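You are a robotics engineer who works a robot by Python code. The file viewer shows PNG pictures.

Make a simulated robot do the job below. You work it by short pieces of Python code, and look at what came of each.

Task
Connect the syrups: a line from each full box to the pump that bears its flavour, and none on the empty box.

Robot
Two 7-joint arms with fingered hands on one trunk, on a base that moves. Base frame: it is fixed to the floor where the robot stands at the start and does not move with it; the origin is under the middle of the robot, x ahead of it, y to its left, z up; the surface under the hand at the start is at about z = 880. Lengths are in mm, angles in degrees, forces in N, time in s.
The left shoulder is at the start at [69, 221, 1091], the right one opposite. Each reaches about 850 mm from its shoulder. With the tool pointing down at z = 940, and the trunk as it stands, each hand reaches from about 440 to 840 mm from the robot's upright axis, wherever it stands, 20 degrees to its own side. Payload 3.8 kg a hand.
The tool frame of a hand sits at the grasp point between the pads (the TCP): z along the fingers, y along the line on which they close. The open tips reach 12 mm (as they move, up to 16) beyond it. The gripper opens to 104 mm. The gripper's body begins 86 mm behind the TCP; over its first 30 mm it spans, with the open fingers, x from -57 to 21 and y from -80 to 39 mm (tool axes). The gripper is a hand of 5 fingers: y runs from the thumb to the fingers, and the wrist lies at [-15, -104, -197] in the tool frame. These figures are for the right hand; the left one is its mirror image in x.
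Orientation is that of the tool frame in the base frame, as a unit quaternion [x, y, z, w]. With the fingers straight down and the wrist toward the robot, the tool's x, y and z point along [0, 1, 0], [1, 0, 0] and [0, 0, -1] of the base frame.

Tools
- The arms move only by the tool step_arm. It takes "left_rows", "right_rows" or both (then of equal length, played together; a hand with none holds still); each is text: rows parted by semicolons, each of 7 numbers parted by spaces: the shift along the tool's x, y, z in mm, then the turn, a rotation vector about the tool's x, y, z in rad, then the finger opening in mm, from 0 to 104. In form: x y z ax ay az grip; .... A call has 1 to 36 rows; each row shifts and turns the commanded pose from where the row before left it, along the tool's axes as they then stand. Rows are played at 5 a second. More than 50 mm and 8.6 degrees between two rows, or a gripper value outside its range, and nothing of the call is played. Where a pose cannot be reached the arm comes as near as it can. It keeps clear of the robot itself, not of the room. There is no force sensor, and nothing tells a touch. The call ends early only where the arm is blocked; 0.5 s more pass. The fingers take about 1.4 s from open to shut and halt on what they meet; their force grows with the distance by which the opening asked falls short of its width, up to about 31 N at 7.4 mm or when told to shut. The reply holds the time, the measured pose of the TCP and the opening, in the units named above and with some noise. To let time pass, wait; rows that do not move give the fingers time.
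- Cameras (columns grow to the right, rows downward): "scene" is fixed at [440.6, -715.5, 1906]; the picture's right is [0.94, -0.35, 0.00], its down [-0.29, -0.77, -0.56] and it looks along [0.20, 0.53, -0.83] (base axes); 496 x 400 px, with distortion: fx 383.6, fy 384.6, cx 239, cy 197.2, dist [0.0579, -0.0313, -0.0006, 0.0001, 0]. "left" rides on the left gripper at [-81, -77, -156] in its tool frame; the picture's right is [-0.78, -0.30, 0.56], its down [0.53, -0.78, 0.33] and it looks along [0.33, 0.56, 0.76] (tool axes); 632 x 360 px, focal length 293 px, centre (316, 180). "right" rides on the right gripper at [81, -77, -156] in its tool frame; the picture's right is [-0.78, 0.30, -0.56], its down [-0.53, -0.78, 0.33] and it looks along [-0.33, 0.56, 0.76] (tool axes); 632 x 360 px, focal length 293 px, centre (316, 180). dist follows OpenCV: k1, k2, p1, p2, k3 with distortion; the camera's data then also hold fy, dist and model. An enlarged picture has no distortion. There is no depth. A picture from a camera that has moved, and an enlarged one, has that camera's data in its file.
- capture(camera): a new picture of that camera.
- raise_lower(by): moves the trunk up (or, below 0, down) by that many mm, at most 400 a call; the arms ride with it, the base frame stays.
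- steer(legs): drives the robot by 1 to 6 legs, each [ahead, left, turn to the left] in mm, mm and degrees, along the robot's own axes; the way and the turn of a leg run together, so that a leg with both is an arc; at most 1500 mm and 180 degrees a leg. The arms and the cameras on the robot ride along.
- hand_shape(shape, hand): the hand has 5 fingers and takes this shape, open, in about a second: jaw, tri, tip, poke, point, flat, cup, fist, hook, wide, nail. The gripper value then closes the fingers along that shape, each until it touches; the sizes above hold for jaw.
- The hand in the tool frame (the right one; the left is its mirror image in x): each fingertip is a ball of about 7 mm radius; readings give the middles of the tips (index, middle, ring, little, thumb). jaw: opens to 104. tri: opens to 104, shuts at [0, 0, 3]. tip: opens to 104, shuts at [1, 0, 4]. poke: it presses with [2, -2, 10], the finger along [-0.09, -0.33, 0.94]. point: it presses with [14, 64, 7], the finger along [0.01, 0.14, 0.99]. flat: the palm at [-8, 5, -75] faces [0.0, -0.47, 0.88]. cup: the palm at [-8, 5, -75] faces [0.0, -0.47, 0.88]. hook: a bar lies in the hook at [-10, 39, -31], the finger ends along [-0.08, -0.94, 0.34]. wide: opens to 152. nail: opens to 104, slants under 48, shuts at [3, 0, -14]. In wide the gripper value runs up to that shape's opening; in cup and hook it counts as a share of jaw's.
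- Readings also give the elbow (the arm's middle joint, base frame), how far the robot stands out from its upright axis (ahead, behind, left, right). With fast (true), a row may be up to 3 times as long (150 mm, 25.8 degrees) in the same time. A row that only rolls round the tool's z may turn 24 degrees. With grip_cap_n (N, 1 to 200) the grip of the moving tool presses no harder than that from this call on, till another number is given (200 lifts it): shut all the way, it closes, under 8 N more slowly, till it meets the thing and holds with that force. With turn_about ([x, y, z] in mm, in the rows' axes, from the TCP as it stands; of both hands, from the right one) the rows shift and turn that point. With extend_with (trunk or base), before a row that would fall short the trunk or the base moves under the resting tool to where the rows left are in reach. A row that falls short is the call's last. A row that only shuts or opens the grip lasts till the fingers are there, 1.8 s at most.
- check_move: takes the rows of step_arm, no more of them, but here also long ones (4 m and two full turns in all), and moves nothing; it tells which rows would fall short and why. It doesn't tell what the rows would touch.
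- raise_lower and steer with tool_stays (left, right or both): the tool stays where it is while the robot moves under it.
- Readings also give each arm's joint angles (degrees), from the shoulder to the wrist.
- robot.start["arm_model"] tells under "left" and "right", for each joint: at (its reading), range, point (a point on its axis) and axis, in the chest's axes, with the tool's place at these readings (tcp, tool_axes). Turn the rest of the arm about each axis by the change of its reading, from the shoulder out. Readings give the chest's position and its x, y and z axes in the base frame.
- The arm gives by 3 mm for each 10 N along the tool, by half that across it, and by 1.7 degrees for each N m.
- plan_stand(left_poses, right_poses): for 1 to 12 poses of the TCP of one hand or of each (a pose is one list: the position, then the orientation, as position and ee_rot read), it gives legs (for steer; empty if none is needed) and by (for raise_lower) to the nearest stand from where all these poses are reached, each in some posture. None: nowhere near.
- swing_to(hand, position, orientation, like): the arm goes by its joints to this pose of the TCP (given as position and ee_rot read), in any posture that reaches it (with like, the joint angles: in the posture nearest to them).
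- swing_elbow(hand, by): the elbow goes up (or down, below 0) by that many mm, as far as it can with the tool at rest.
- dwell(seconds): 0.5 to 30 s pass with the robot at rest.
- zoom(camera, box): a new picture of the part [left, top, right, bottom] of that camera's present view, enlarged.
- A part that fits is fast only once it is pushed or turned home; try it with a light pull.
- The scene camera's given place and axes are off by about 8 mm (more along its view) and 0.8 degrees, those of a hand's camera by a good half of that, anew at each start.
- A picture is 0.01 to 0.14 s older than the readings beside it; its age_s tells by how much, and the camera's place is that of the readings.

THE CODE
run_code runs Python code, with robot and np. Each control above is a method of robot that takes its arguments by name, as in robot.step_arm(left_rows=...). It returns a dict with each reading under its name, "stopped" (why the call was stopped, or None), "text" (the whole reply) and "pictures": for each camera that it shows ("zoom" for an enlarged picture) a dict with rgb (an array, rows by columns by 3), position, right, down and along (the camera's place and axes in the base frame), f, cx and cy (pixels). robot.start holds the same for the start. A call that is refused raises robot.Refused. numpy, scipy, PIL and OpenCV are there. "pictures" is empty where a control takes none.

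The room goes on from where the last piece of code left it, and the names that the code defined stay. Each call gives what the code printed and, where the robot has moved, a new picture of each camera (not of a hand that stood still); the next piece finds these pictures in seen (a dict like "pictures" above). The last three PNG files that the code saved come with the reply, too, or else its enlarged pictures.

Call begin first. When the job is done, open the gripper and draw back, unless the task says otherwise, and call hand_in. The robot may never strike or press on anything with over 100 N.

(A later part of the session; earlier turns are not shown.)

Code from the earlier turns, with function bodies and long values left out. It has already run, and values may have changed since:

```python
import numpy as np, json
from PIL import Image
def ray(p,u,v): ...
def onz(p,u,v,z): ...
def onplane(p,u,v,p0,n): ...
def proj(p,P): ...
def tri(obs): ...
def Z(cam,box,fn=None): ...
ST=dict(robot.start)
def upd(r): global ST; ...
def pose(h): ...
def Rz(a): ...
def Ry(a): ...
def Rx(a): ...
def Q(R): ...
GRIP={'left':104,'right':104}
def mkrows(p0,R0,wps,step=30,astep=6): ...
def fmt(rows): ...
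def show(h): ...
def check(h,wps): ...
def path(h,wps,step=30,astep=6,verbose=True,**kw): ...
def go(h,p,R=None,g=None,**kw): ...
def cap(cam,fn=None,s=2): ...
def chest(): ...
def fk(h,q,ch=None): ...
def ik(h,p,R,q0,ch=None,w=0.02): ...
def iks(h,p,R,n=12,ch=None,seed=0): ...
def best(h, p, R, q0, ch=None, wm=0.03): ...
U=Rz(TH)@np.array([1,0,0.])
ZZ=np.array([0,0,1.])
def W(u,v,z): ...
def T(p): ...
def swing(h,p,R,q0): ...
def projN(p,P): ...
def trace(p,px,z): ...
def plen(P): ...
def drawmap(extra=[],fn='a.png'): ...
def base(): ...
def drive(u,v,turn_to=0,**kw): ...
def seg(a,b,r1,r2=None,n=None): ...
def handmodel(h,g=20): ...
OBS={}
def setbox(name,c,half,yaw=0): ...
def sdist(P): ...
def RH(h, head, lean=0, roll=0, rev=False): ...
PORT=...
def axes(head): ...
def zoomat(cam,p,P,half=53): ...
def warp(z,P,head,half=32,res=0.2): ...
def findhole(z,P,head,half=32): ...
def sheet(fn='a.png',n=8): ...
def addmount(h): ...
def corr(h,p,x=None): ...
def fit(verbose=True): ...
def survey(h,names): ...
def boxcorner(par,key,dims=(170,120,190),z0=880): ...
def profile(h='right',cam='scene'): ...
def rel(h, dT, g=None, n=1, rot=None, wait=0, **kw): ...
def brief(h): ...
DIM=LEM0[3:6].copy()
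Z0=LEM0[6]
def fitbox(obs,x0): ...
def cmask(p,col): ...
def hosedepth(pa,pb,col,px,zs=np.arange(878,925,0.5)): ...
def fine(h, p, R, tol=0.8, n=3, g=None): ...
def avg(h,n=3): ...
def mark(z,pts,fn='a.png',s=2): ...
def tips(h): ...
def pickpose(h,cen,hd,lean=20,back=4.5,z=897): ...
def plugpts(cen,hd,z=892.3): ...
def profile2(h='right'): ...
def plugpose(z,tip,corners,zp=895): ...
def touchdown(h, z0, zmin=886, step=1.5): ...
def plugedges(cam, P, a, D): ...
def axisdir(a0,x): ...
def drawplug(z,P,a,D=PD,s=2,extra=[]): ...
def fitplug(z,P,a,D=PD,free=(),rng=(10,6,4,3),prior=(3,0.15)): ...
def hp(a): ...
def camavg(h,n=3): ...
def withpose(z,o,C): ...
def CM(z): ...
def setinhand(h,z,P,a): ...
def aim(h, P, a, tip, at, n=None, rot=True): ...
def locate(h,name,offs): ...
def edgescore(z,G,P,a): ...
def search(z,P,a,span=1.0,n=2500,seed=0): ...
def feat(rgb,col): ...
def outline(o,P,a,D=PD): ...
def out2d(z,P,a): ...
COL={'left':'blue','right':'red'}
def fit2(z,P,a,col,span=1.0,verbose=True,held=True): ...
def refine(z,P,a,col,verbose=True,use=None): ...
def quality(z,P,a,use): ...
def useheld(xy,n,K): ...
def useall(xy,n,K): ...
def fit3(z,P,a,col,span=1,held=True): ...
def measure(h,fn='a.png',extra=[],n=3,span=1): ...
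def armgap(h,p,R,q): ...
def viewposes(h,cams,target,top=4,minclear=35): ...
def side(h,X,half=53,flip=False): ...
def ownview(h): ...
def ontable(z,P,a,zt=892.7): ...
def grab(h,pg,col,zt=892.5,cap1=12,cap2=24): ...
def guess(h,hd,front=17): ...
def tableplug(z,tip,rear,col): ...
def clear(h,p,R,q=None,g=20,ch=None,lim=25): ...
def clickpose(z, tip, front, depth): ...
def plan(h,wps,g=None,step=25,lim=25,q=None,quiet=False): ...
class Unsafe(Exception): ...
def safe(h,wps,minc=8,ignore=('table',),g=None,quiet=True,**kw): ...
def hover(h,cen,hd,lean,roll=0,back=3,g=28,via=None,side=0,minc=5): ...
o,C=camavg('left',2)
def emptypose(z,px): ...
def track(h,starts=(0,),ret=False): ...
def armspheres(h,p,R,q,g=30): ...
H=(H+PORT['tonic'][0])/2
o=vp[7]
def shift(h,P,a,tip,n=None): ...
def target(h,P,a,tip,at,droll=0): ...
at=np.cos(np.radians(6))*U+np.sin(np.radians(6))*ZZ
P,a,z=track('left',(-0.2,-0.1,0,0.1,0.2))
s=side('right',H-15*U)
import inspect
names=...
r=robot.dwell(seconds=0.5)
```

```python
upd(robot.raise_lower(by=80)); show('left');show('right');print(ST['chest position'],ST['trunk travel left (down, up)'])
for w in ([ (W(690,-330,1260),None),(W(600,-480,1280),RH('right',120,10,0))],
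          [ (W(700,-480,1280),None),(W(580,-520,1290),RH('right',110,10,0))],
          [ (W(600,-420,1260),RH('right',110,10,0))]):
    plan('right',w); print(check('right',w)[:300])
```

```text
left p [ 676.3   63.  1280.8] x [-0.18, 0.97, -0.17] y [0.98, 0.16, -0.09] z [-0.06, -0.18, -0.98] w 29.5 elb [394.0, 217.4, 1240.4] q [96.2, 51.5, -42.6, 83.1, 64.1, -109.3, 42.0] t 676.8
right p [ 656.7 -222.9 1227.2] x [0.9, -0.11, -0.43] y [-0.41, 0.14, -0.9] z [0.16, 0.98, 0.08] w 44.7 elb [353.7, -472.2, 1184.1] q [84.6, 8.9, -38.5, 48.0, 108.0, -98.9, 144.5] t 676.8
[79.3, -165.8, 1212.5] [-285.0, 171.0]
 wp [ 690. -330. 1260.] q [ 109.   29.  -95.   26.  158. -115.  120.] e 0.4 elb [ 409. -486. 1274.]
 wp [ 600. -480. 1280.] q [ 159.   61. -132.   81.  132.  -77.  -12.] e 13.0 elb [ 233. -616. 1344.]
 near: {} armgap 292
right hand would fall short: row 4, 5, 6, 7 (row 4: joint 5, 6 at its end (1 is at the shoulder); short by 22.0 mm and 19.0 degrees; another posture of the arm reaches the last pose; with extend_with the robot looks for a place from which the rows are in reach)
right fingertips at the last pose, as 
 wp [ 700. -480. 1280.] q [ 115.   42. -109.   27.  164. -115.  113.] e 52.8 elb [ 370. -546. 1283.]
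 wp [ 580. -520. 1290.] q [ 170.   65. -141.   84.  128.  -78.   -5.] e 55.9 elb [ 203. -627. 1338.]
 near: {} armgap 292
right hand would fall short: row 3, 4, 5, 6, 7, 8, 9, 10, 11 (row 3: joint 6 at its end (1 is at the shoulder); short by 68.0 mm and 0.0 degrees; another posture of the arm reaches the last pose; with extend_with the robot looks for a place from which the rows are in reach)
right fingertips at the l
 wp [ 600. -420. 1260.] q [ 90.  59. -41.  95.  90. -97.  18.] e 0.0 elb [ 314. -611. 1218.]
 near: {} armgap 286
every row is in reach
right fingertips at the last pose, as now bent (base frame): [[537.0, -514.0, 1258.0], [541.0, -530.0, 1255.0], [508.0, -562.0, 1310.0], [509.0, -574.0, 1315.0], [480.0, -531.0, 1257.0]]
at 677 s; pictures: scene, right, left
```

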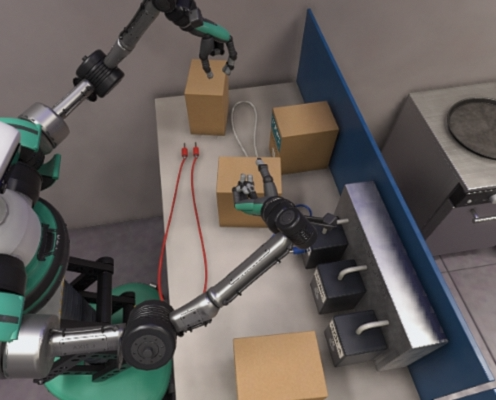

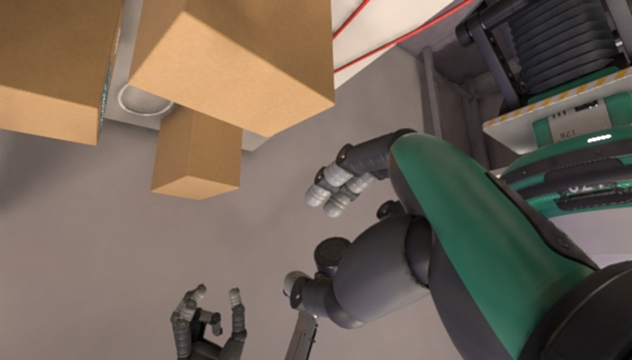

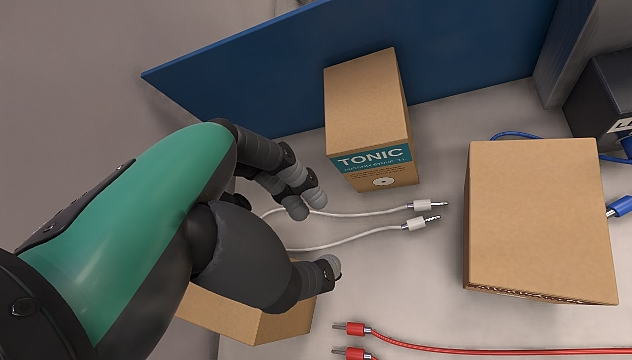

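```python
safe('right',[ (W(600,-420,1260),RH('right',110,10,0))])
show('right')
drive(116,-330)
show('left');show('right');print(T(pose('left')[0]),T(pose('right')[0]))
Z('scene',[190,140,400,330],'a.png')
```

```text
near: {} armgap 286
right p [ 509.4 -526.4 1261.1] x [-0.16, 0.97, 0.18] y [0.99, 0.16, 0.0] z [-0.03, 0.17, -0.98] w 44.7 elb [174.0, -667.1, 1235.9] q [96.7, 63.3, -51.6, 95.7, 95.3, -91.8, 17.5] t 682.4
base (array([ 117.1, -318.3]), -0.5999999999999996) None [591.0, 382.0, 512.0, 545.0]
left p [ 645.9 -109.5 1281.4] x [-0.17, 0.97, -0.17] y [0.98, 0.16, -0.09] z [-0.06, -0.18, -0.98] w 29.5 elb [366.7, 41.4, 1242.4] q [95.4, 51.2, -42.0, 83.1, 63.6, -109.5, 41.9] t 684.7
right p [ 475.8 -697.8 1260.2] x [-0.15, 0.97, 0.18] y [0.99, 0.16, 0.0] z [-0.02, 0.17, -0.98] w 44.7 elb [139.7, -838.7, 1236.3] q [96.7, 63.3, -51.6, 95.8, 95.3, -91.8, 17.7] t 684.7
[ 655.    14.6 1281.4] [ 599.2 -595.2 1260.2]
at 685 s; pictures: scene, right, left, a.png
```

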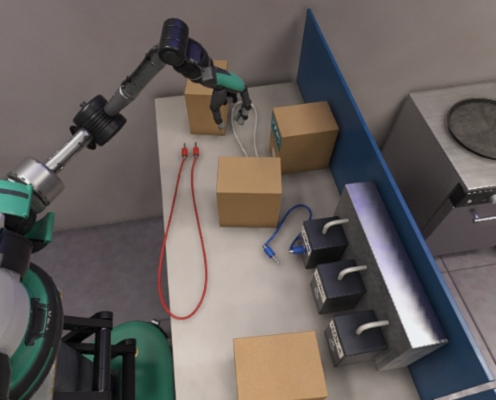

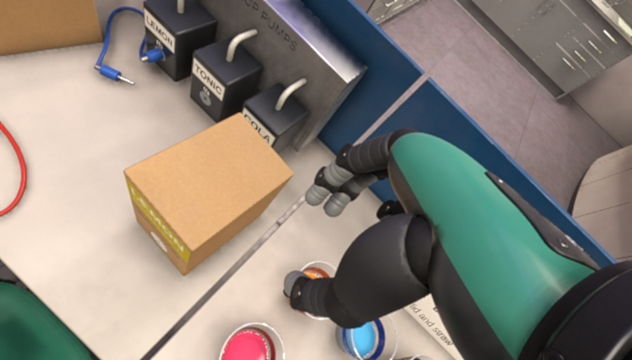

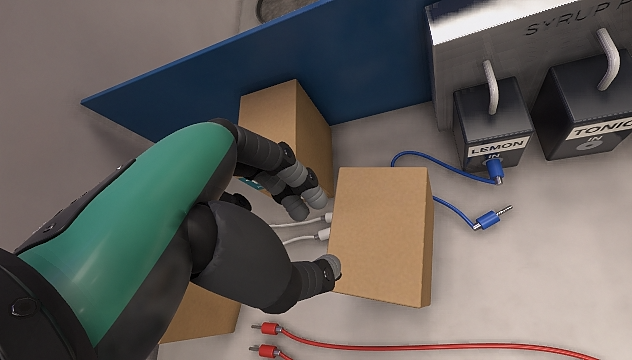

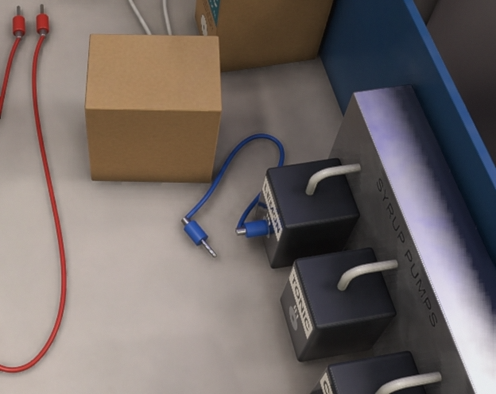

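```python
upd(robot.hand_shape(shape='tip',hand='left'));GRIP['left']=30
pg,Rg=pickpose('left',(690,-210),-55,lean=24,back=3,z=893.5)
safe('left',[(W(640,-120,1220),RH('left',-55,24,0),30),(pg+[0,0,130],Rg,30)],quiet=False)
show('left')
c=corr('left',cap('left'));z=corr('left',zoomat('left',c,W(690,-210,893),70));Image.fromarray(z['rgb']).save('a.png')
```

```text
 wp [ 640. -120. 1220.] q [  81.   50.  -42.  112.   56. -105.   85.] e 0.0 elb [ 353.  108. 1189.]
 wp [ 688.3 -207.5 1023.5] q [ 65.  41. -58. 109.  33. -87.  98.] e 0.0 elb [ 365.   68. 1110.]
 near: {} armgap 287
left p [ 636.2 -335.8 1022.8] x [-0.37, 0.84, -0.4] y [0.91, 0.41, 0.0] z [0.16, -0.37, -0.92] w 29.5 elb [374.1, 0.7, 1115.2] q [66.9, 41.1, -60.6, 108.8, 34.3, -87.0, 99.0] t 688.8
at 689 s; pictures: scene, left, a.png
```

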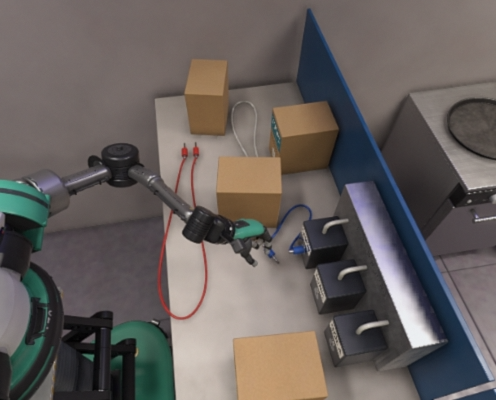

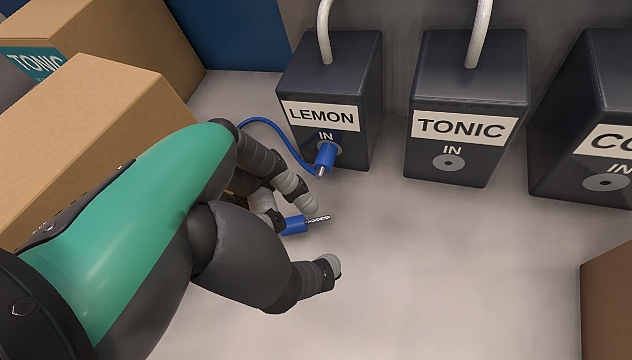

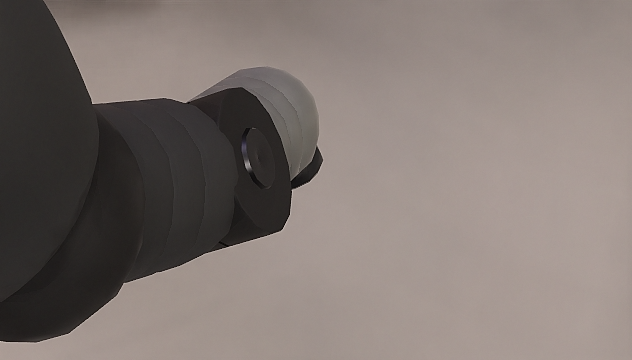

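```python
c=corr('left',cap('left'))
tp=onz(c,330,217,893);rr=onz(c,284,227,893);print(T(tp),T(rr),hp((tp-rr)/np.linalg.norm(tp-rr)),np.linalg.norm(tp-rr))
print(T(onz(c,322,164,925.5)))
```

```text
[ 752.8 -181.3  893. ] [ 729.5 -132.3  893. ] (-64.6, 0.0) 54.30805578879895
[ 801.  -163.5  925.5]
at 689 s; pictures: none, as the robot has not moved
```

```python
pg,Rg=pickpose('left',(734,-142),-65,lean=24,back=3,z=893.5)
safe('left',[(pg+[0,0,75],Rg,34)],quiet=False)
o,C=camavg('left',2);full=withpose(dict(f=292.8,cx=316.,cy=180.),o,C)
z=withpose(zoomat('left',full,W(738,-150,893),60),o,C);Image.fromarray(z['rgb']).save('a.png')
```

```text
wp [ 732.7 -139.3  968.5] q [ 62.  49. -60.  97.  42. -64.  80.] e 0.0 elb [ 337.  100. 1114.]
 near: {'cola': (2, ('hand', [35.0, 15.0, -85.0]), [733.0, -139.0, 968.0])} armgap 316
Traceback (most recent call last):
  File "code132", line 3, in <module>
    safe('left',[(pg+[0,0,75],Rg,34)],quiet=False)
    ~~~~^^^^^^^^^^^^^^^^^^^^^^^^^^^^^^^^^^^^^^^^^^
  File "code104", line 19, in safe
    if bad or gap<10 or 'every row' not in tx: raise Unsafe(str(bad)+' gap %d '%gap+tx)
                                               ^^^^^^^^^^^^^^^^^^^^^^^^^^^^^^^^^^^^^^^^
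Unsafe: {'cola': (2, ('hand', [35.0, 15.0, -85.0]), [733.0, -139.0, 968.0])} gap 315 every row is in reach
left fingertips at the last pose, as now bent (base frame): [[714.0, -271.0, 965.0], [682.0, -249.0, 1008.0], [675.0, -232.0, 1009.0], [670.0, -219.0, 1010.0], [671.0, -281.0, 966.0]]
at 689 s; pictures: scene
```

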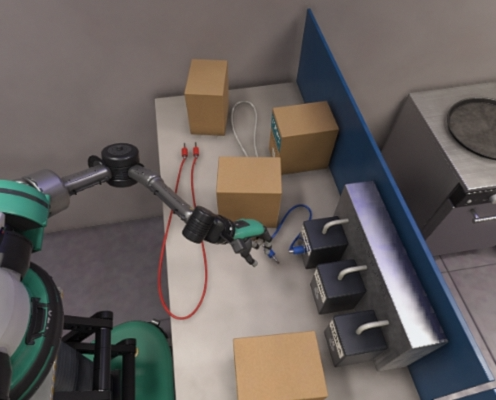

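```python
for lean in (0,4,7,10,14,18):
  for hd in (-65,-55,-45):
    pg,Rg=pickpose('left',(734,-142),hd,lean=lean,back=3,z=893.5)
    q,e=ik('left',pg,Rg,ST['left_joint angles'])
    print(lean,hd,round(e,1),q.round(),clear('left',pg,Rg,q,g=30,lim=30))
```

```text
0 -65 0.0 [ 67.  36. -71.  84.  33. -78.  74.] {'table': (3, ('hand', [-9.0, 21.0, 4.0])), 'cola': (27, ('hand', [35.0, 15.0, -85.0]))}
0 -55 0.0 [ 67.  32. -71.  81.  31. -84.  83.] {'table': (3, ('hand', [-9.0, 21.0, 4.0]))}
0 -45 0.0 [ 68.  28. -71.  77.  29. -90.  90.] {'table': (3, ('hand', [-9.0, 21.0, 4.0]))}
4 -65 0.0 [ 65.  38. -70.  86.  33. -74.  76.] {'table': (3, ('hand', [9.0, 21.0, 4.0])), 'cola': (23, ('hand', [35.0, 15.0, -85.0]))}
4 -55 0.0 [ 66.  35. -70.  84.  30. -81.  85.] {'table': (3, ('hand', [9.0, 21.0, 4.0])), 'cola': (26, ('hand', [35.0, 15.0, -85.0]))}
4 -45 0.0 [ 66.  31. -70.  80.  29. -88.  93.] {'table': (3, ('hand', [9.0, 21.0, 4.0]))}
7 -65 0.0 [ 64.  39. -69.  87.  33. -72.  77.] {'table': (2, ('hand', [9.0, 21.0, 4.0])), 'cola': (19, ('hand', [35.0, 15.0, -85.0]))}
7 -55 0.0 [ 65.  36. -69.  86.  30. -79.  86.] {'table': (2, ('hand', [9.0, 21.0, 4.0])), 'cola': (23, ('hand', [35.0, 15.0, -85.0]))}
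7 -45 0.0 [ 65.  33. -69.  83.  28. -86.  95.] {'table': (2, ('hand', [9.0, 21.0, 4.0])), 'cola': (28, ('hand', [35.0, 15.0, -85.0]))}
10 -65 0.0 [ 63.  41. -68.  88.  34. -69.  78.] {'table': (2, ('hand', [9.0, 21.0, 4.0])), 'cola': (16, ('hand', [35.0, 15.0, -85.0]))}
10 -55 0.0 [ 63.  38. -68.  87.  30. -76.  88.] {'table': (2, ('hand', [9.0, 21.0, 4.0])), 'cola': (20, ('hand', [35.0, 15.0, -85.0]))}
10 -45 0.0 [ 64.  35. -68.  85.  28. -83.  97.] {'table': (2, ('hand', [9.0, 21.0, 4.0])), 'cola': (25, ('hand', [35.0, 15.0, -85.0]))}
14 -65 0.0 [ 61.  43. -67.  90.  34. -65.  80.] {'table': (1, ('hand', [9.0, 21.0, 4.0])), 'cola': (12, ('hand', [35.0, 15.0, -85.0]))}
14 -55 0.0 [ 62.  40. -67.  90.  30. -73.  90.] {'table': (1, ('hand', [9.0, 21.0, 4.0])), 'cola': (16, ('hand', [35.0, 15.0, -85.0]))}
14 -45 0.0 [ 62.  37. -67.  88.  27. -80.  99.] {'table': (1, ('hand', [9.0, 21.0, 4.0])), 'cola': (22, ('hand', [35.0, 15.0, -85.0]))}
18 -65 0.0 [ 60.  45. -66.  91.  35. -61.  81.] {'table': (1, ('hand', [9.0, 21.0, 4.0])), 'cola': (7, ('hand', [35.0, 15.0, -85.0]))}
18 -55 0.0 [ 60.  42. -66.  91.  29. -69.  92.] {'table': (1, ('hand', [9.0, 21.0, 4.0])), 'cola': (13, ('hand', [35.0, 15.0, -85.0]))}
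18 -45 0.0 [ 60.  39. -66.  90.  25. -77. 102.] {'table': (1, ('hand', [9.0, 21.0, 4.0])), 'cola': (19, ('hand', [35.0, 15.0, -85.0]))}
at 689 s; pictures: none, as the robot has not moved
```

```python
upd(robot.hand_shape(shape='tri',hand='left'));GRIP['left']=34
pg,Rg=pickpose('left',(734,-142),-65,lean=8,back=3,z=893.5)
safe('left',[(pg+[0,0,130],Rg,34),(pg+[0,0,45],Rg,34)],quiet=False)
o,C=camavg('left',2);full=withpose(dict(f=292.8,cx=316.,cy=180.),o,C)
z=withpose(zoomat('left',full,W(738,-150,893),60),o,C);Image.fromarray(z['rgb']).save('a.png')
```

```text
wp [ 732.7 -139.3 1023.5] q [ 74.  41. -62.  92.  42. -85.  72.] e 0.0 elb [ 379.   67. 1144.]
 wp [ 732.7 -139.3  938.5] q [ 67.  41. -66.  90.  37. -76.  75.] e 0.0 elb [ 368.   66. 1114.]
 near: {'cola': (18, ('hand', [35.0, 15.0, -85.0]), [733.0, -139.0, 995.0])} armgap 296
at 693 s; pictures: scene, left, a.png
```

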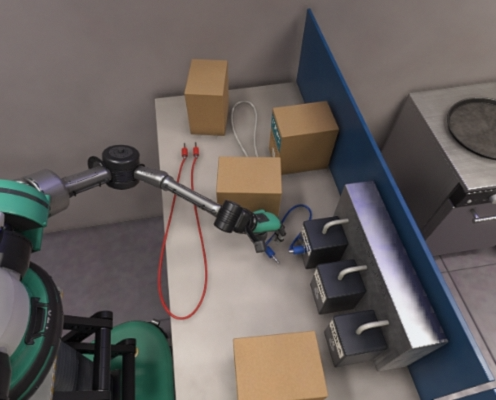

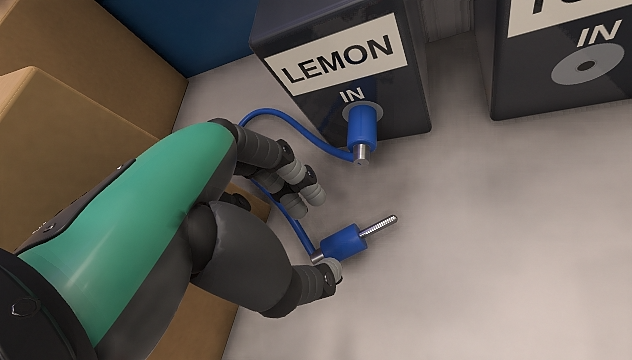

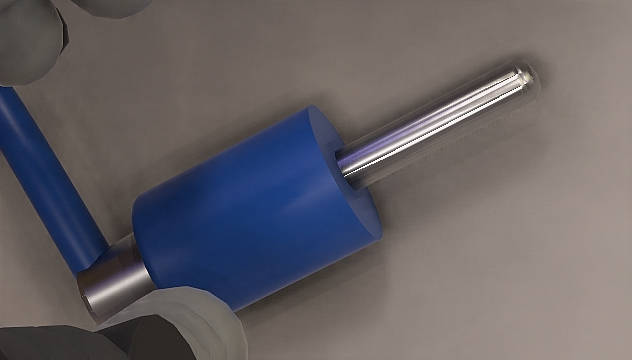

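```python
cen,hd=tableplug(z,(540,78),(135,255),'blue');print(cen,hd)
pg,Rg=pickpose('left',cen,hd,lean=8,back=3,z=893.5)
q,e=ik('left',pg,Rg,ST['left_joint angles']);print(clear('left',pg,Rg,q,g=30,lim=30))
rel('left',[0,0,0],g=28)
pm,Rm=fine('left',pg+[0,0,35],Rg);print(T(pm),T(pg));show('left')
z=corr('left',Z('left',[250,170,460,290]));tp=tips('left')
_=mark(z,[(tp[i]-35*ZZ,(255,255,0)) for i in(0,1,4)]+[(x,(255,0,0)) for x in plugpts(cen,hd,892.7)])
```

```text
q 72.5 fit n 80 in 71 med 0.21;[ 739.1 -154.3  893.3] (-64.8, 0.2)
[ 733.  -141.   892.7] -64.8
{'table': (2, ('hand', [9.0, 21.0, 4.0])), 'cola': (17, ('hand', [35.0, 15.0, -85.0]))}
[ 732.3 -139.9  930.6] [ 731.7 -138.3  893.5]
left p [ 692.4 -274.3  927.4] x [-0.24, 0.96, -0.14] y [0.97, 0.24, 0.0] z [0.04, -0.13, -0.99] w 28.8 elb [373.7, -3.7, 1114.4] q [66.4, 41.0, -67.3, 90.3, 35.9, -74.8, 76.2] t 700.3
at 700 s; pictures: scene, left, b.png, a.png
```

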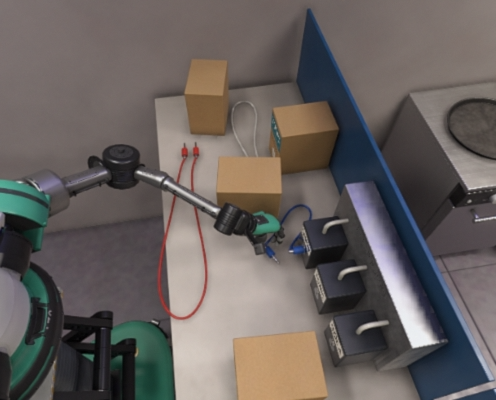

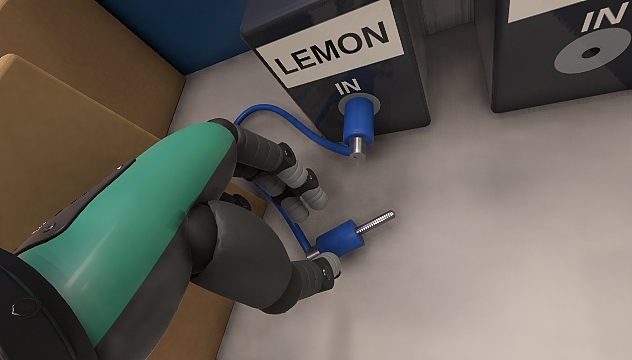

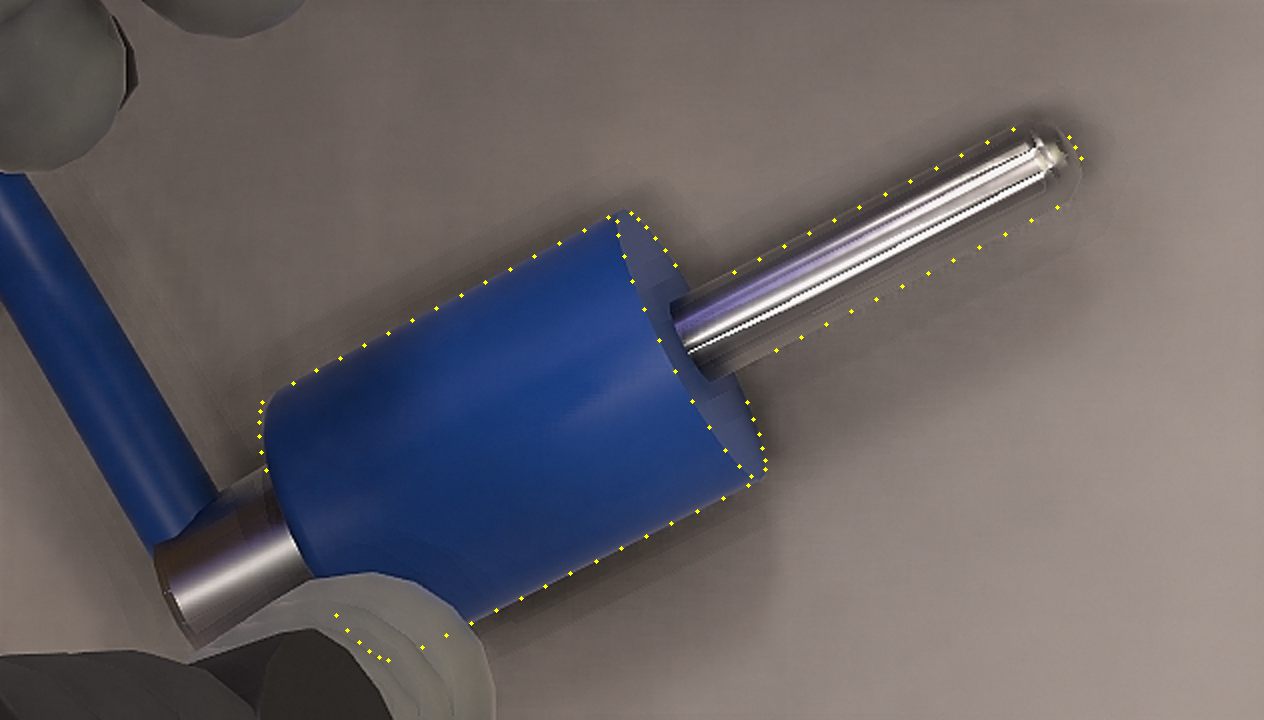

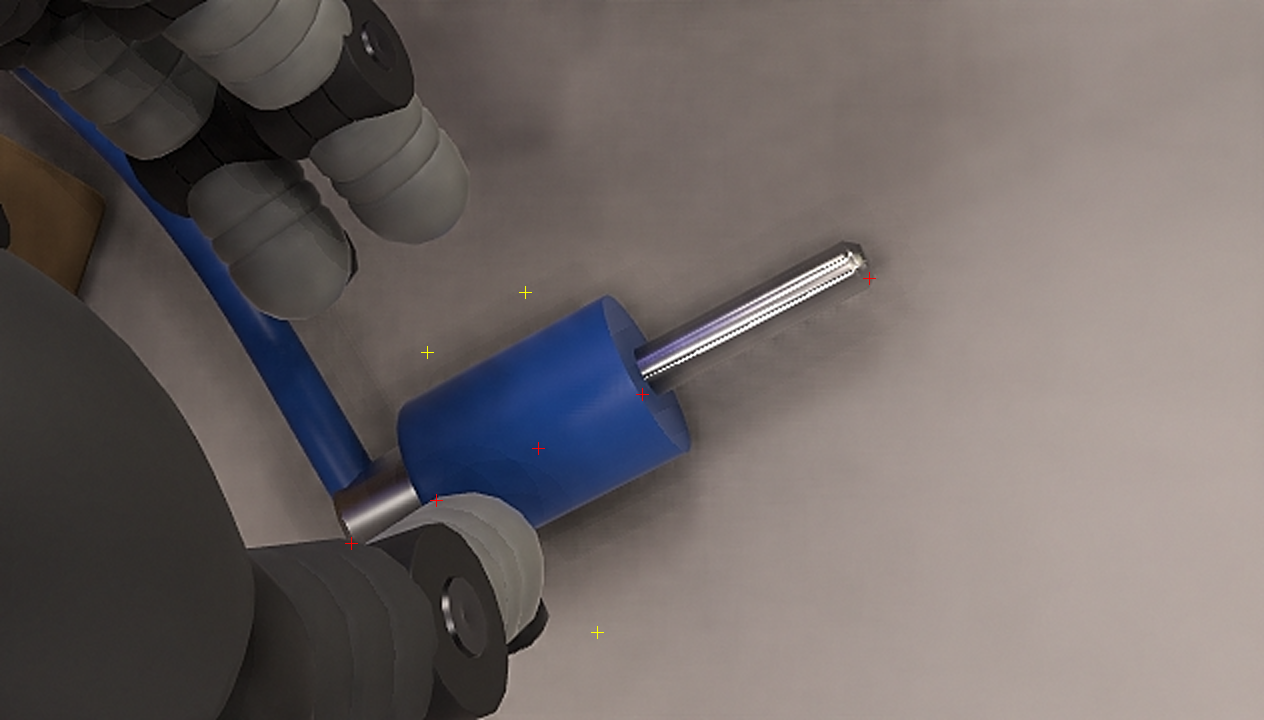

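```python
upd(robot.hand_shape(shape='wide',hand='right'));GRIP['right']=152
LB=np.array([669.3,-474.2]);LY=-4.4
Rb=RH('right',180+LY,-6,0)
w=[(W(LB[0],LB[1],1200),Rb,152),(W(LB[0],LB[1],1110),Rb,152)]
plan('right',w+[(W(LB[0],LB[1],1052),Rb),(W(664,-194,1059),RH('right',178.4,-6,0))],g=152);print(check('right',w+[(W(LB[0],LB[1],1052),Rb),(W(664,-194,1059),RH('right',178.4,-6,0))])[:200])
```

```text
wp [ 669.3 -474.2 1200. ] q [ 94.  35. -55.  69. 103. -95. -49.] e 0.0 elb [ 398. -692. 1228.]
 wp [ 669.3 -474.2 1110. ] q [ 83.  40. -56.  78. 101. -86. -51.] e 0.0 elb [ 383. -713. 1182.]
 wp [ 669.3 -474.2 1052. ] q [ 77.  41. -57.  80.  99. -81. -54.] e 0.0 elb [ 373. -720. 1158.]
 wp [ 664. -194. 1059.] q [ 86.   3. -67.  60.  89. -72. -39.] e 0.0 elb [ 437. -533. 1182.]
 near: {'lemon': (-29, ('hand', [0.0, -82.0, 3.0]), [668.0, -423.0, 1053.0])} armgap -32
right hand would fall short: row 9 (row 9: the arm would meet the other arm; short by 65.0 mm and 0.0 degrees; the last pose is in reach with the trunk moved by -50.0 mm; with extend_with the robot lo
at 701 s; pictures: scene, right
```

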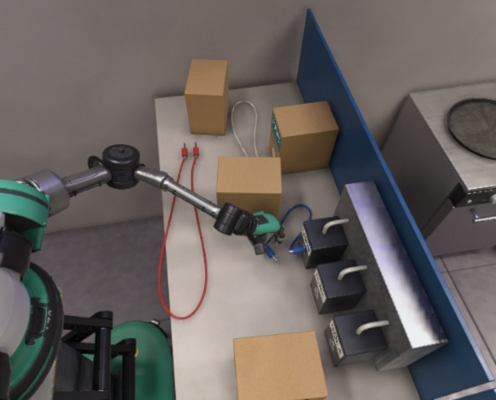

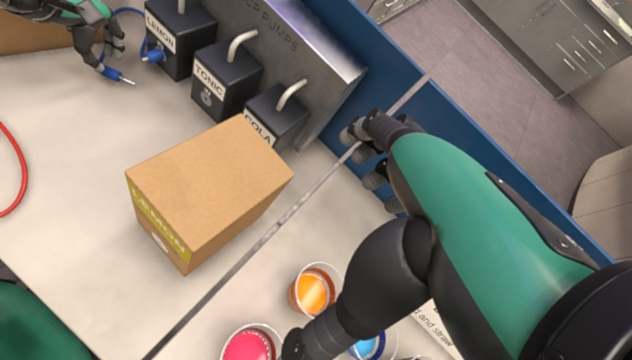

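```python
safe('right',w,g=152)
c=corr('right',cap('right'));tp=tips('right')
pts=[(boxcorner(np.array([LB[0],LB[1],LY]),k,DIM,Z0),(255,0,0)) for k in('tNL','tNR','tFL','tFR')] if False else []
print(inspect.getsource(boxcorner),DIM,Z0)
show('right');show('left')
```

```text
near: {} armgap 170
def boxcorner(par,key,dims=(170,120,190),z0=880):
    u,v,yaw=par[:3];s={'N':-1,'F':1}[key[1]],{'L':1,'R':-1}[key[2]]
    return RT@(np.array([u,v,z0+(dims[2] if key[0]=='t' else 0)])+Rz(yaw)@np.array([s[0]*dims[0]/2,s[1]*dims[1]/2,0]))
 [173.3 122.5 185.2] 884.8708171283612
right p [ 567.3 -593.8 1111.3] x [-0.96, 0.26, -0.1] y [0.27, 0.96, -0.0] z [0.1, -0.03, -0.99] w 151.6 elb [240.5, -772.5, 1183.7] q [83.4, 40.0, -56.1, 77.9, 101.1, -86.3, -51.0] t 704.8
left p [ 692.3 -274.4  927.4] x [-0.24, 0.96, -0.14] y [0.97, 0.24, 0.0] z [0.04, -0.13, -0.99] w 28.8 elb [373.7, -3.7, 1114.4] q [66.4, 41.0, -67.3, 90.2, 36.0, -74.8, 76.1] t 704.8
at 705 s; pictures: scene, right
```

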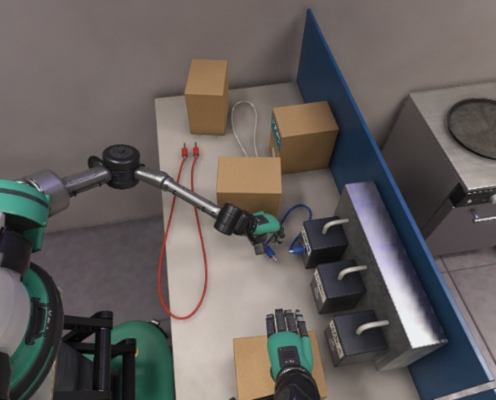

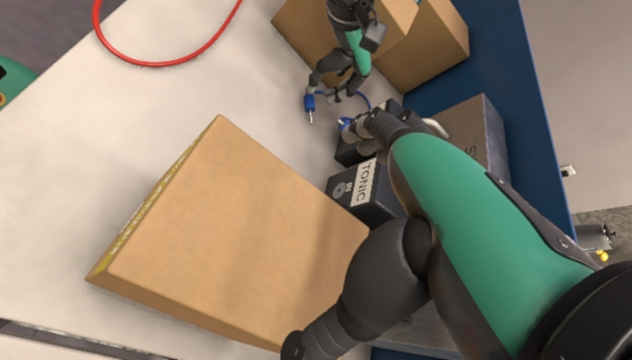

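```python
c=corr('right',cap('right'))
print([ (k,proj(c,boxcorner([LB[0],LB[1],LY],k,DIM,Z0)).round()) for k in('tNL','tNR','tFL','bNR')])
x=fitbox([(c,'tNL',219,114),(c,'tNR',106,271),(c,'bNR',85,279)],np.array([LB[0],LB[1],LY]))
```

```text
[('tNL', array([222., 115.])), ('tNR', array([109., 273.])), ('tFL', array([371., 230.])), ('bNR', array([ 85., 281.]))]
box [ 667.7 -473.2   -4.2] [ 1.2 -1.6  0.7  0.  -2.   1.6]
at 705 s; pictures: none, as the robot has not moved
```

```python
LB=x[:2].copy();LY=x[2];Rb=RH('right',180+LY,-6,0)
path('right',[(W(LB[0],LB[1],1100),Rb,152),(W(LB[0],LB[1],1052),Rb,152)],step=12)
rel('right',[0,0,0],g=128,wait=1);rel('right',[0,0,0],g=105,wait=2);print('right w',ST['right_width'])
def grab2(h,pg,col,zt=893.0,g=10.5,lift=12):
    pm,_=avg(h,2);d=T(pg-pm);rel(h,[d[0],d[1],900-pm[2]],n=5,wait=2);pm,_=avg(h,2);print('low',T(pm))
    d=T(pg-pm);rel(h,[d[0],d[1],zt-pm[2]],n=3,wait=1);pm,_=avg(h,2);print('touch',T(pm))
    rel(h,[0,0,0],g=22,wait=1);rel(h,[0,0,0],g=16,wait=1);rel(h,[0,0,0],g=g,wait=2);print('w',ST[h+'_width'])
    rel(h,[0,0,lift],n=3,wait=2);print('w',ST[h+'_width'],ST[h+'_fingertips'])
    COL[h]=col
grab2('left',pg,'blue')
guess('left',hd,17.5);P,a,z=measure('left',n=2)
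```

```text
err [ 1.8  1.8 -0.8] 0.3
right p [ 568.  -589.1 1051.2] x [-0.96, 0.26, -0.11] y [0.26, 0.97, 0.0] z [0.11, -0.03, -0.99] w 151.6 elb [232.1, -777.4, 1155.1] q [76.5, 41.2, -56.8, 80.7, 98.6, -80.8, -53.7] t 706.2
right w 141.3
low [ 729.5 -138.1  900.6]
touch [ 733.4 -136.1  893. ]
w 15.1
w 15.5 [[-7.7, 14.7, 5.0], [7.6, 14.2, 2.6], [25.5, -3.9, -65.1], [36.4, -6.3, -70.5], [-1.8, -15.5, 1.6]]
 q 62.6 fit n 70 in 56 med 0.28; front [ 738.8 -153.9  905.8] tip [ 751.7 -180.4  905.5] head,pitch (-64.0, -0.5) w 15.4
at 728 s; pictures: scene, right, left, a.png
```

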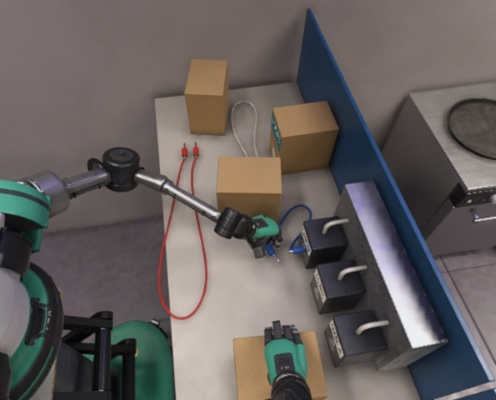

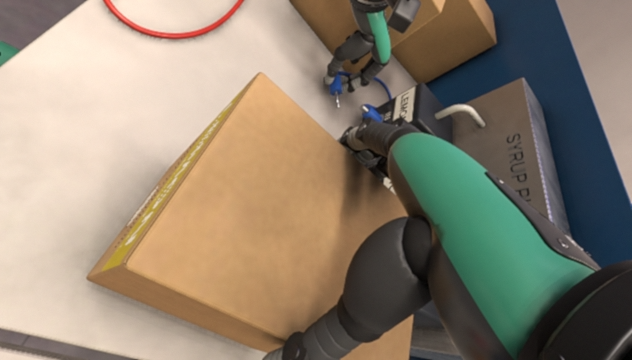

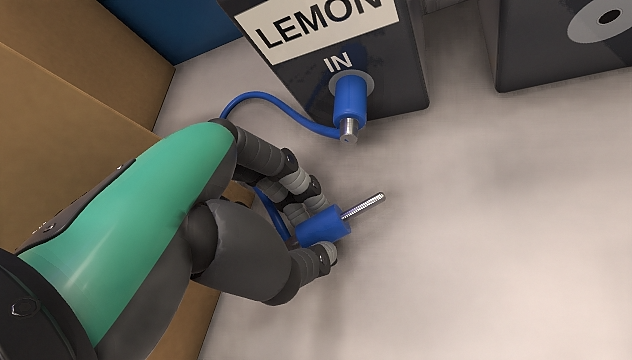

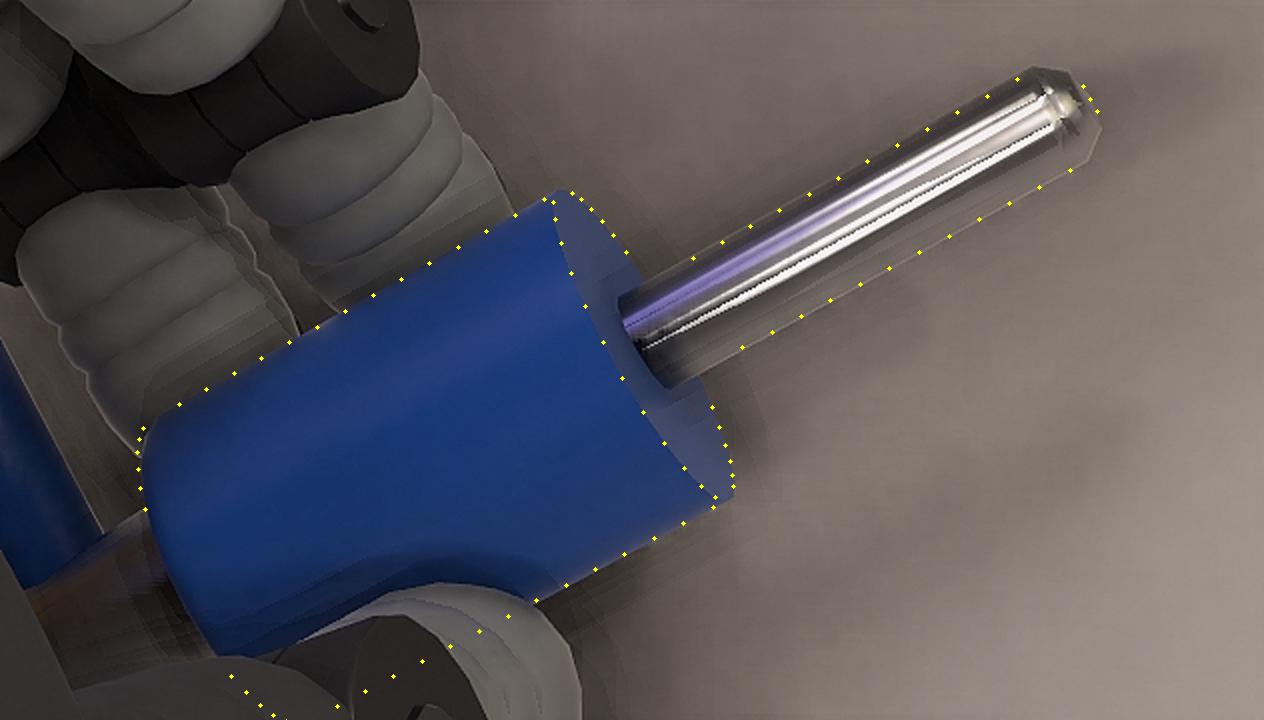

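```python
print('right w',ST['right_width'],ST['right_fingertips'])
w=[(W(715,-145,930),RH('left',-62,8,0)),(W(600,-130,930),RH('left',-50,8,0)),(W(520,-70,930),RH('left',-50,8,0))]
safe('left',w,quiet=False,step=15,astep=3)
P,a,z=track('left')
Z('scene',[150,140,360,330],'a.png')
```

```text
right w 134.3 [[5.9, 72.6, -6.9], [-10.9, 74.2, -5.7], [-28.1, 70.7, -5.6], [-42.5, 66.9, -26.7], [1.7, -74.0, -7.0]]
 wp [ 715. -145.  930.] q [ 65.  41. -66.  95.  34. -79.  81.] e 0.0 elb [ 364.   69. 1107.]
 wp [ 600. -130.  930.] q [ 58.  53. -66. 121.  31. -95. 102.] e 0.0 elb [ 318.  114. 1104.]
 wp [520. -70. 930.] q [ 52.  75. -65. 138.  33. -89. 107.] e 0.0 elb [ 237.  172. 1151.]
 near: {} armgap 161
 t 732.4 q 72 tip [ 550.1 -113.4  928.9] (-52.3, 2.0) w 14.3
at 732 s; pictures: scene, left, a.png
```

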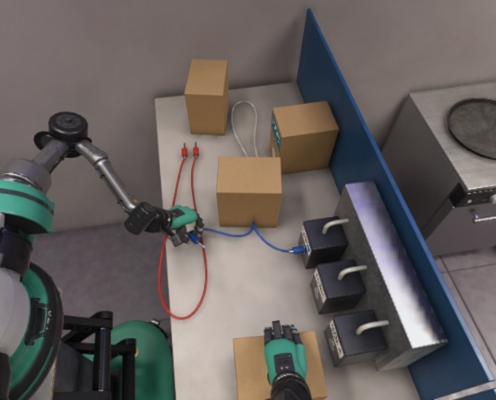

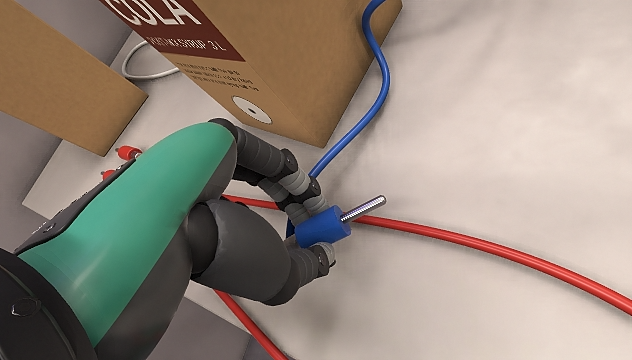

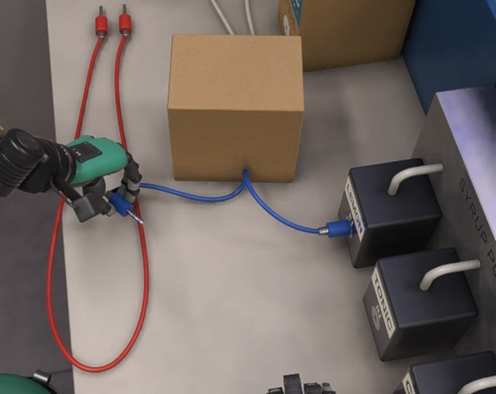

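```python
upd(robot.step_arm(right_rows='0 0 0 0 0 0 105; 0 0 0 0 0 0 105; 0 0 0 0 0 0 105',grip_cap_n=200))
print('right w',ST['right_width'],ST['right_fingertips'])
upd(robot.dwell(seconds=1));print('right w',ST['right_width'],ST['right_fingertips'],'left w',ST['left_width'])
w=[(W(660,-400,1059),RH('right',177,-6,0)),(W(660,-200,1059),RH('right',178.4,-6,0))]
plan('right',w,g=124);print(check('right',w)[:200])
```

```text
right w 134.3 [[5.9, 72.6, -6.9], [-10.9, 74.2, -5.7], [-28.1, 70.7, -5.6], [-42.5, 66.9, -26.7], [0.8, -74.4, -7.9]]
right w 134.3 [[5.9, 72.6, -6.9], [-10.9, 74.2, -5.7], [-28.1, 70.7, -5.6], [-42.5, 66.9, -26.7], [0.8, -74.4, -7.9]] left w 13.5
 wp [ 660. -400. 1059.] q [ 79.  34. -59.  82.  96. -79. -46.] e 0.0 elb [ 395. -688. 1157.]
 wp [ 660. -200. 1059.] q [ 85.   4. -66.  62.  88. -72. -38.] e 0.0 elb [ 437. -541. 1177.]
 near: {'lemon': (-27, ('hand', [0.0, -68.0, 3.0]), [664.0, -437.0, 1055.0])} armgap 113
every row is in reach
right fingertips at the last pose, as now bent (base frame): [[619.0, -247.0, 1064.0], [636.0, -249.0, 1065.0], [652.0, -256.0, 1067.0], [663.0, -262.0, 1089.0], [592.0, -391.0,
at 734 s; pictures: scene
```

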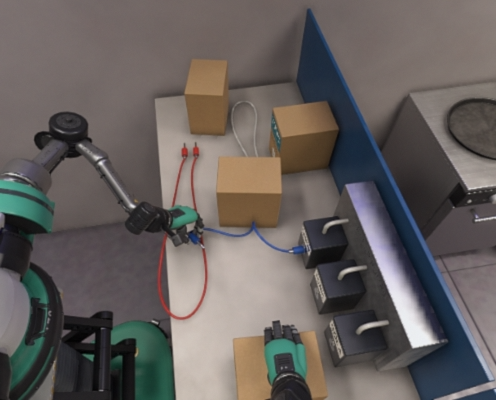

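```python
rel('right',[0,0,7],n=2,wait=1);print(ST['right_width'])
p0=T(pose('right')[0]);print(p0)
rel('right',[-8,80,0],n=12,rot=[0,0,1.0]);print(T(pose('right')[0]),ST['right_width'],ST['left_width'])
if ST['right_width']>118:
    rel('right',[0,110,0],n=16,rot=[0,0,1.6]);print(T(pose('right')[0]),ST['right_width'],ST['left_width'])
P,a,z=track('left');print(ST['left_fingertips'])
Z('scene',[150,140,360,330],'a.png')
```

```text
126.3
[ 668.9 -473.8 1058.5]
[ 662.  -397.2 1058.6] 122.6 13.5
[ 661.1 -289.3 1061. ] 119.4 13.5
 t 742.1 q 69 tip [ 547.5 -114.7  929.8] (-53.7, 1.8) w 13.5
[[-8.3, 14.0, 3.8], [9.0, 15.4, 4.2], [25.5, -3.9, -65.1], [36.4, -6.3, -70.5], [0.9, -16.4, 2.9]]
at 742 s; pictures: scene, right, a.png
```

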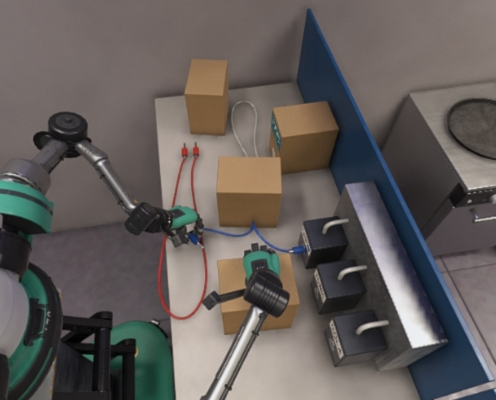

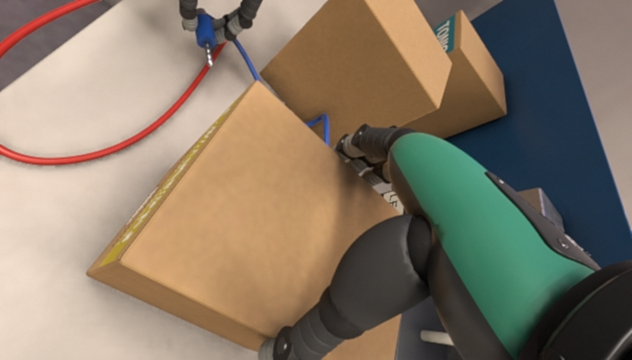

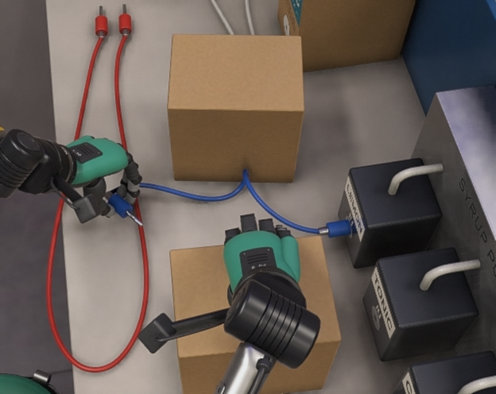

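```python
rel('right',[2,92,-1],n=16,wait=1);print(T(pose('right')[0]),ST['right_width'],ST['left_width'])
rel('right',[0,-3,-6],n=2,wait=1)
rel('right',[0,0,0],g=152,wait=2);print(ST['right_width'])
rel('right',[0,0,70],n=5,wait=1)
P,a,z=track('left')
c=corr('right',cap('right','b.png'))
Z('scene',[150,140,360,330],'a.png')
```

```text
[ 663.6 -196.8 1062.6] 119.7 13.5
151.2
 t 750.0 q 68 tip [ 550.3 -112.2  927.7] (-53.8, 1.8) w 13.5
at 750 s; pictures: scene, right, b.png, a.png
```

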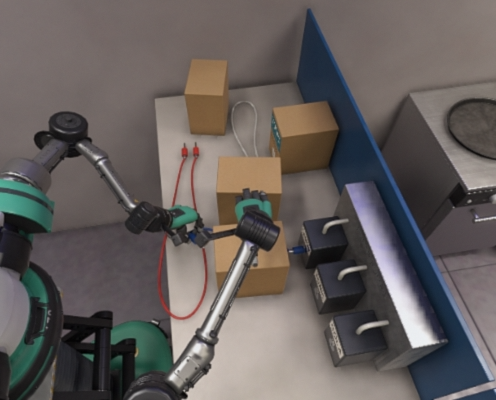

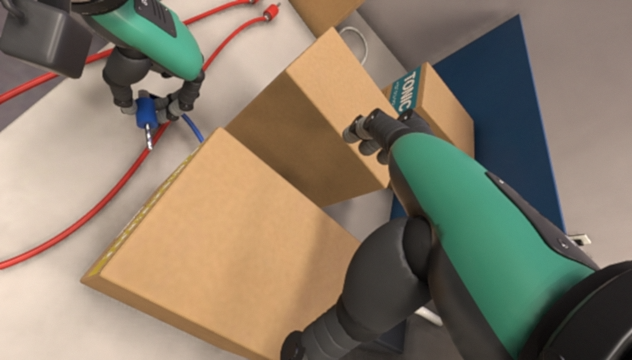

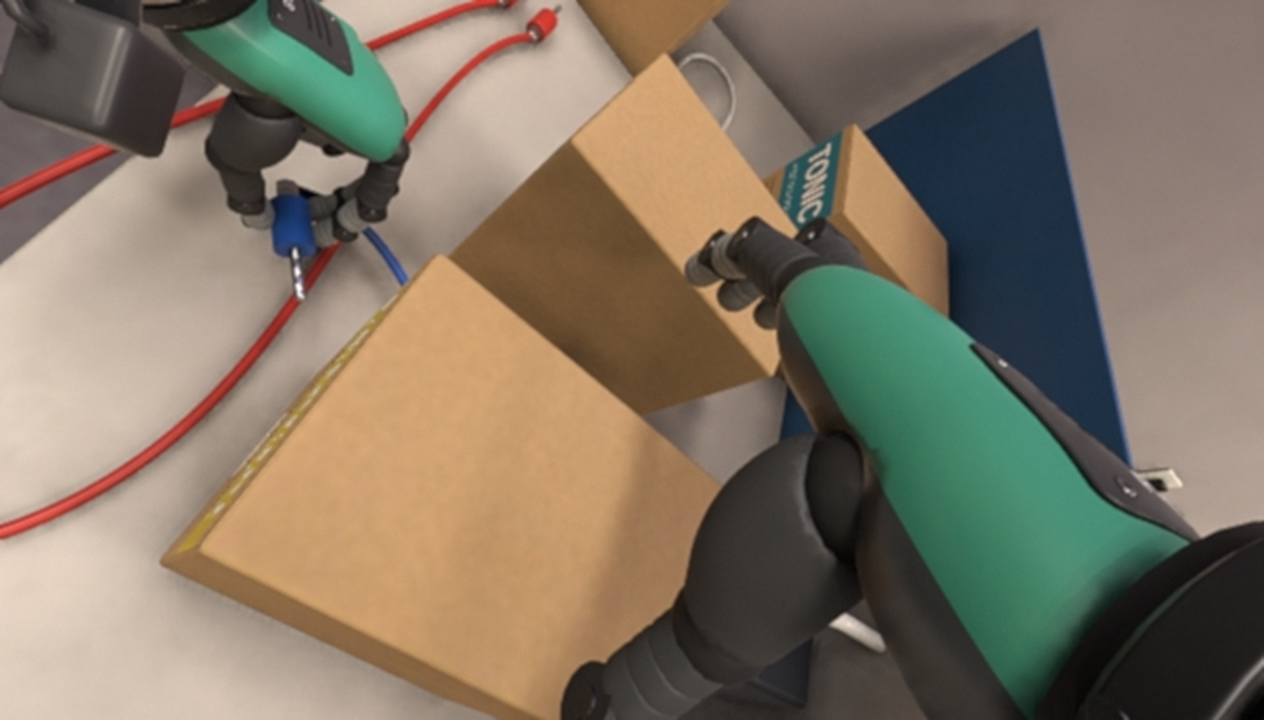

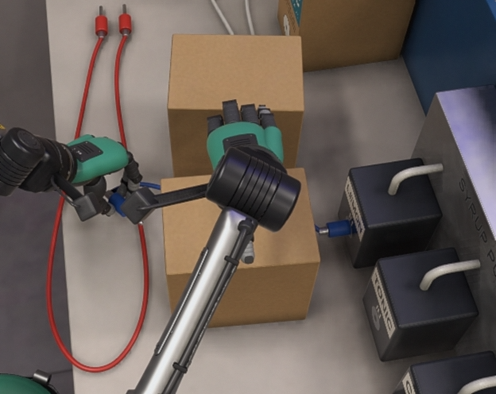

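```python
x=fitbox([(c,'tNL',220,127),(c,'tNR',100,275),(c,'bNR',80,281)],np.array([662,-197,-1.6]))
LB=x[:2].copy();LY=x[2];setbox('lemon',(LB[0],LB[1],977),(87,61,95),LY)
pl=np.r_[LB,0]+Rz(LY)@np.array([-86.6,0,0]);PORT['lemon']=[W(pl[0],pl[1],925.6),LY];print(pl)
safe('right',[(W(660,-330,1180),None),(W(600,-480,1180),RH('right',140,0,0))],g=152)
upd(robot.hand_shape(shape='tri',hand='right'));GRIP['right']=45;rel('right',[0,0,0],g=45)
for roll in (0,10,15,20,25):
  for u in (-60,-17):
    p=PORT['lemon'][0]+u*U;R=RH('left',LY,8,roll);q,e=ik('left',p,R,ST['left_joint angles']);print(roll,u,round(e,1),q.round(),clear('left',p,R,q,g=15,lim=30))
```

```text
box [ 661.  -195.6   -4.8] [ 0.9 -1.1 -0.1 -0.  -0.4  1.2]
[ 574.7 -188.4    0. ]
 near: {} armgap 126
0 -60 0.0 [  89.   33. -101.  117.   67. -115.  172.] {'lemon': (16, ('hand', [-85.0, -84.0, -165.0]))}
0 -17 0.0 [  86.   31.  -97.  108.   62. -115.  164.] {'lemon': (0, ('hand', [-9.0, 14.0, 4.0]))}
10 -60 0.0 [  76.   41.  -85.  120.   60. -115.  165.] {'lemon': (16, ('hand', [-85.0, -84.0, -165.0]))}
10 -17 0.0 [  73.   37.  -80.  112.   55. -115.  157.] {'lemon': (0, ('hand', [-9.0, 14.0, 4.0]))}
15 -60 0.0 [  67.   43.  -75.  122.   56. -115.  161.] {'lemon': (20, ('hand', [-85.0, -84.0, -165.0]))}
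15 -17 0.0 [  65.   39.  -71.  113.   52. -115.  153.] {'lemon': (0, ('hand', [-9.0, 14.0, 4.0]))}
20 -60 0.0 [  57.   44.  -64.  123.   53. -115.  156.] {'lemon': (22, ('hand', [-85.0, -84.0, -165.0]))}
20 -17 0.0 [  57.   39.  -60.  114.   49. -115.  149.] {'lemon': (0, ('hand', [-9.0, 14.0, 4.0]))}
25 -60 0.0 [  50.   45.  -56.  124.   52. -113.  152.] {'table': (29, ('hand', [9.0, 14.0, 4.0])), 'lemon': (23, ('hand', [-85.0, -84.0, -165.0]))}
25 -17 0.0 [  53.   41.  -56.  115.   51. -112.  147.] {'table': (29, ('hand', [9.0, 14.0, 4.0])), 'lemon': (0, ('hand', [-9.0, 14.0, 4.0]))}
at 756 s; pictures: scene, right
```

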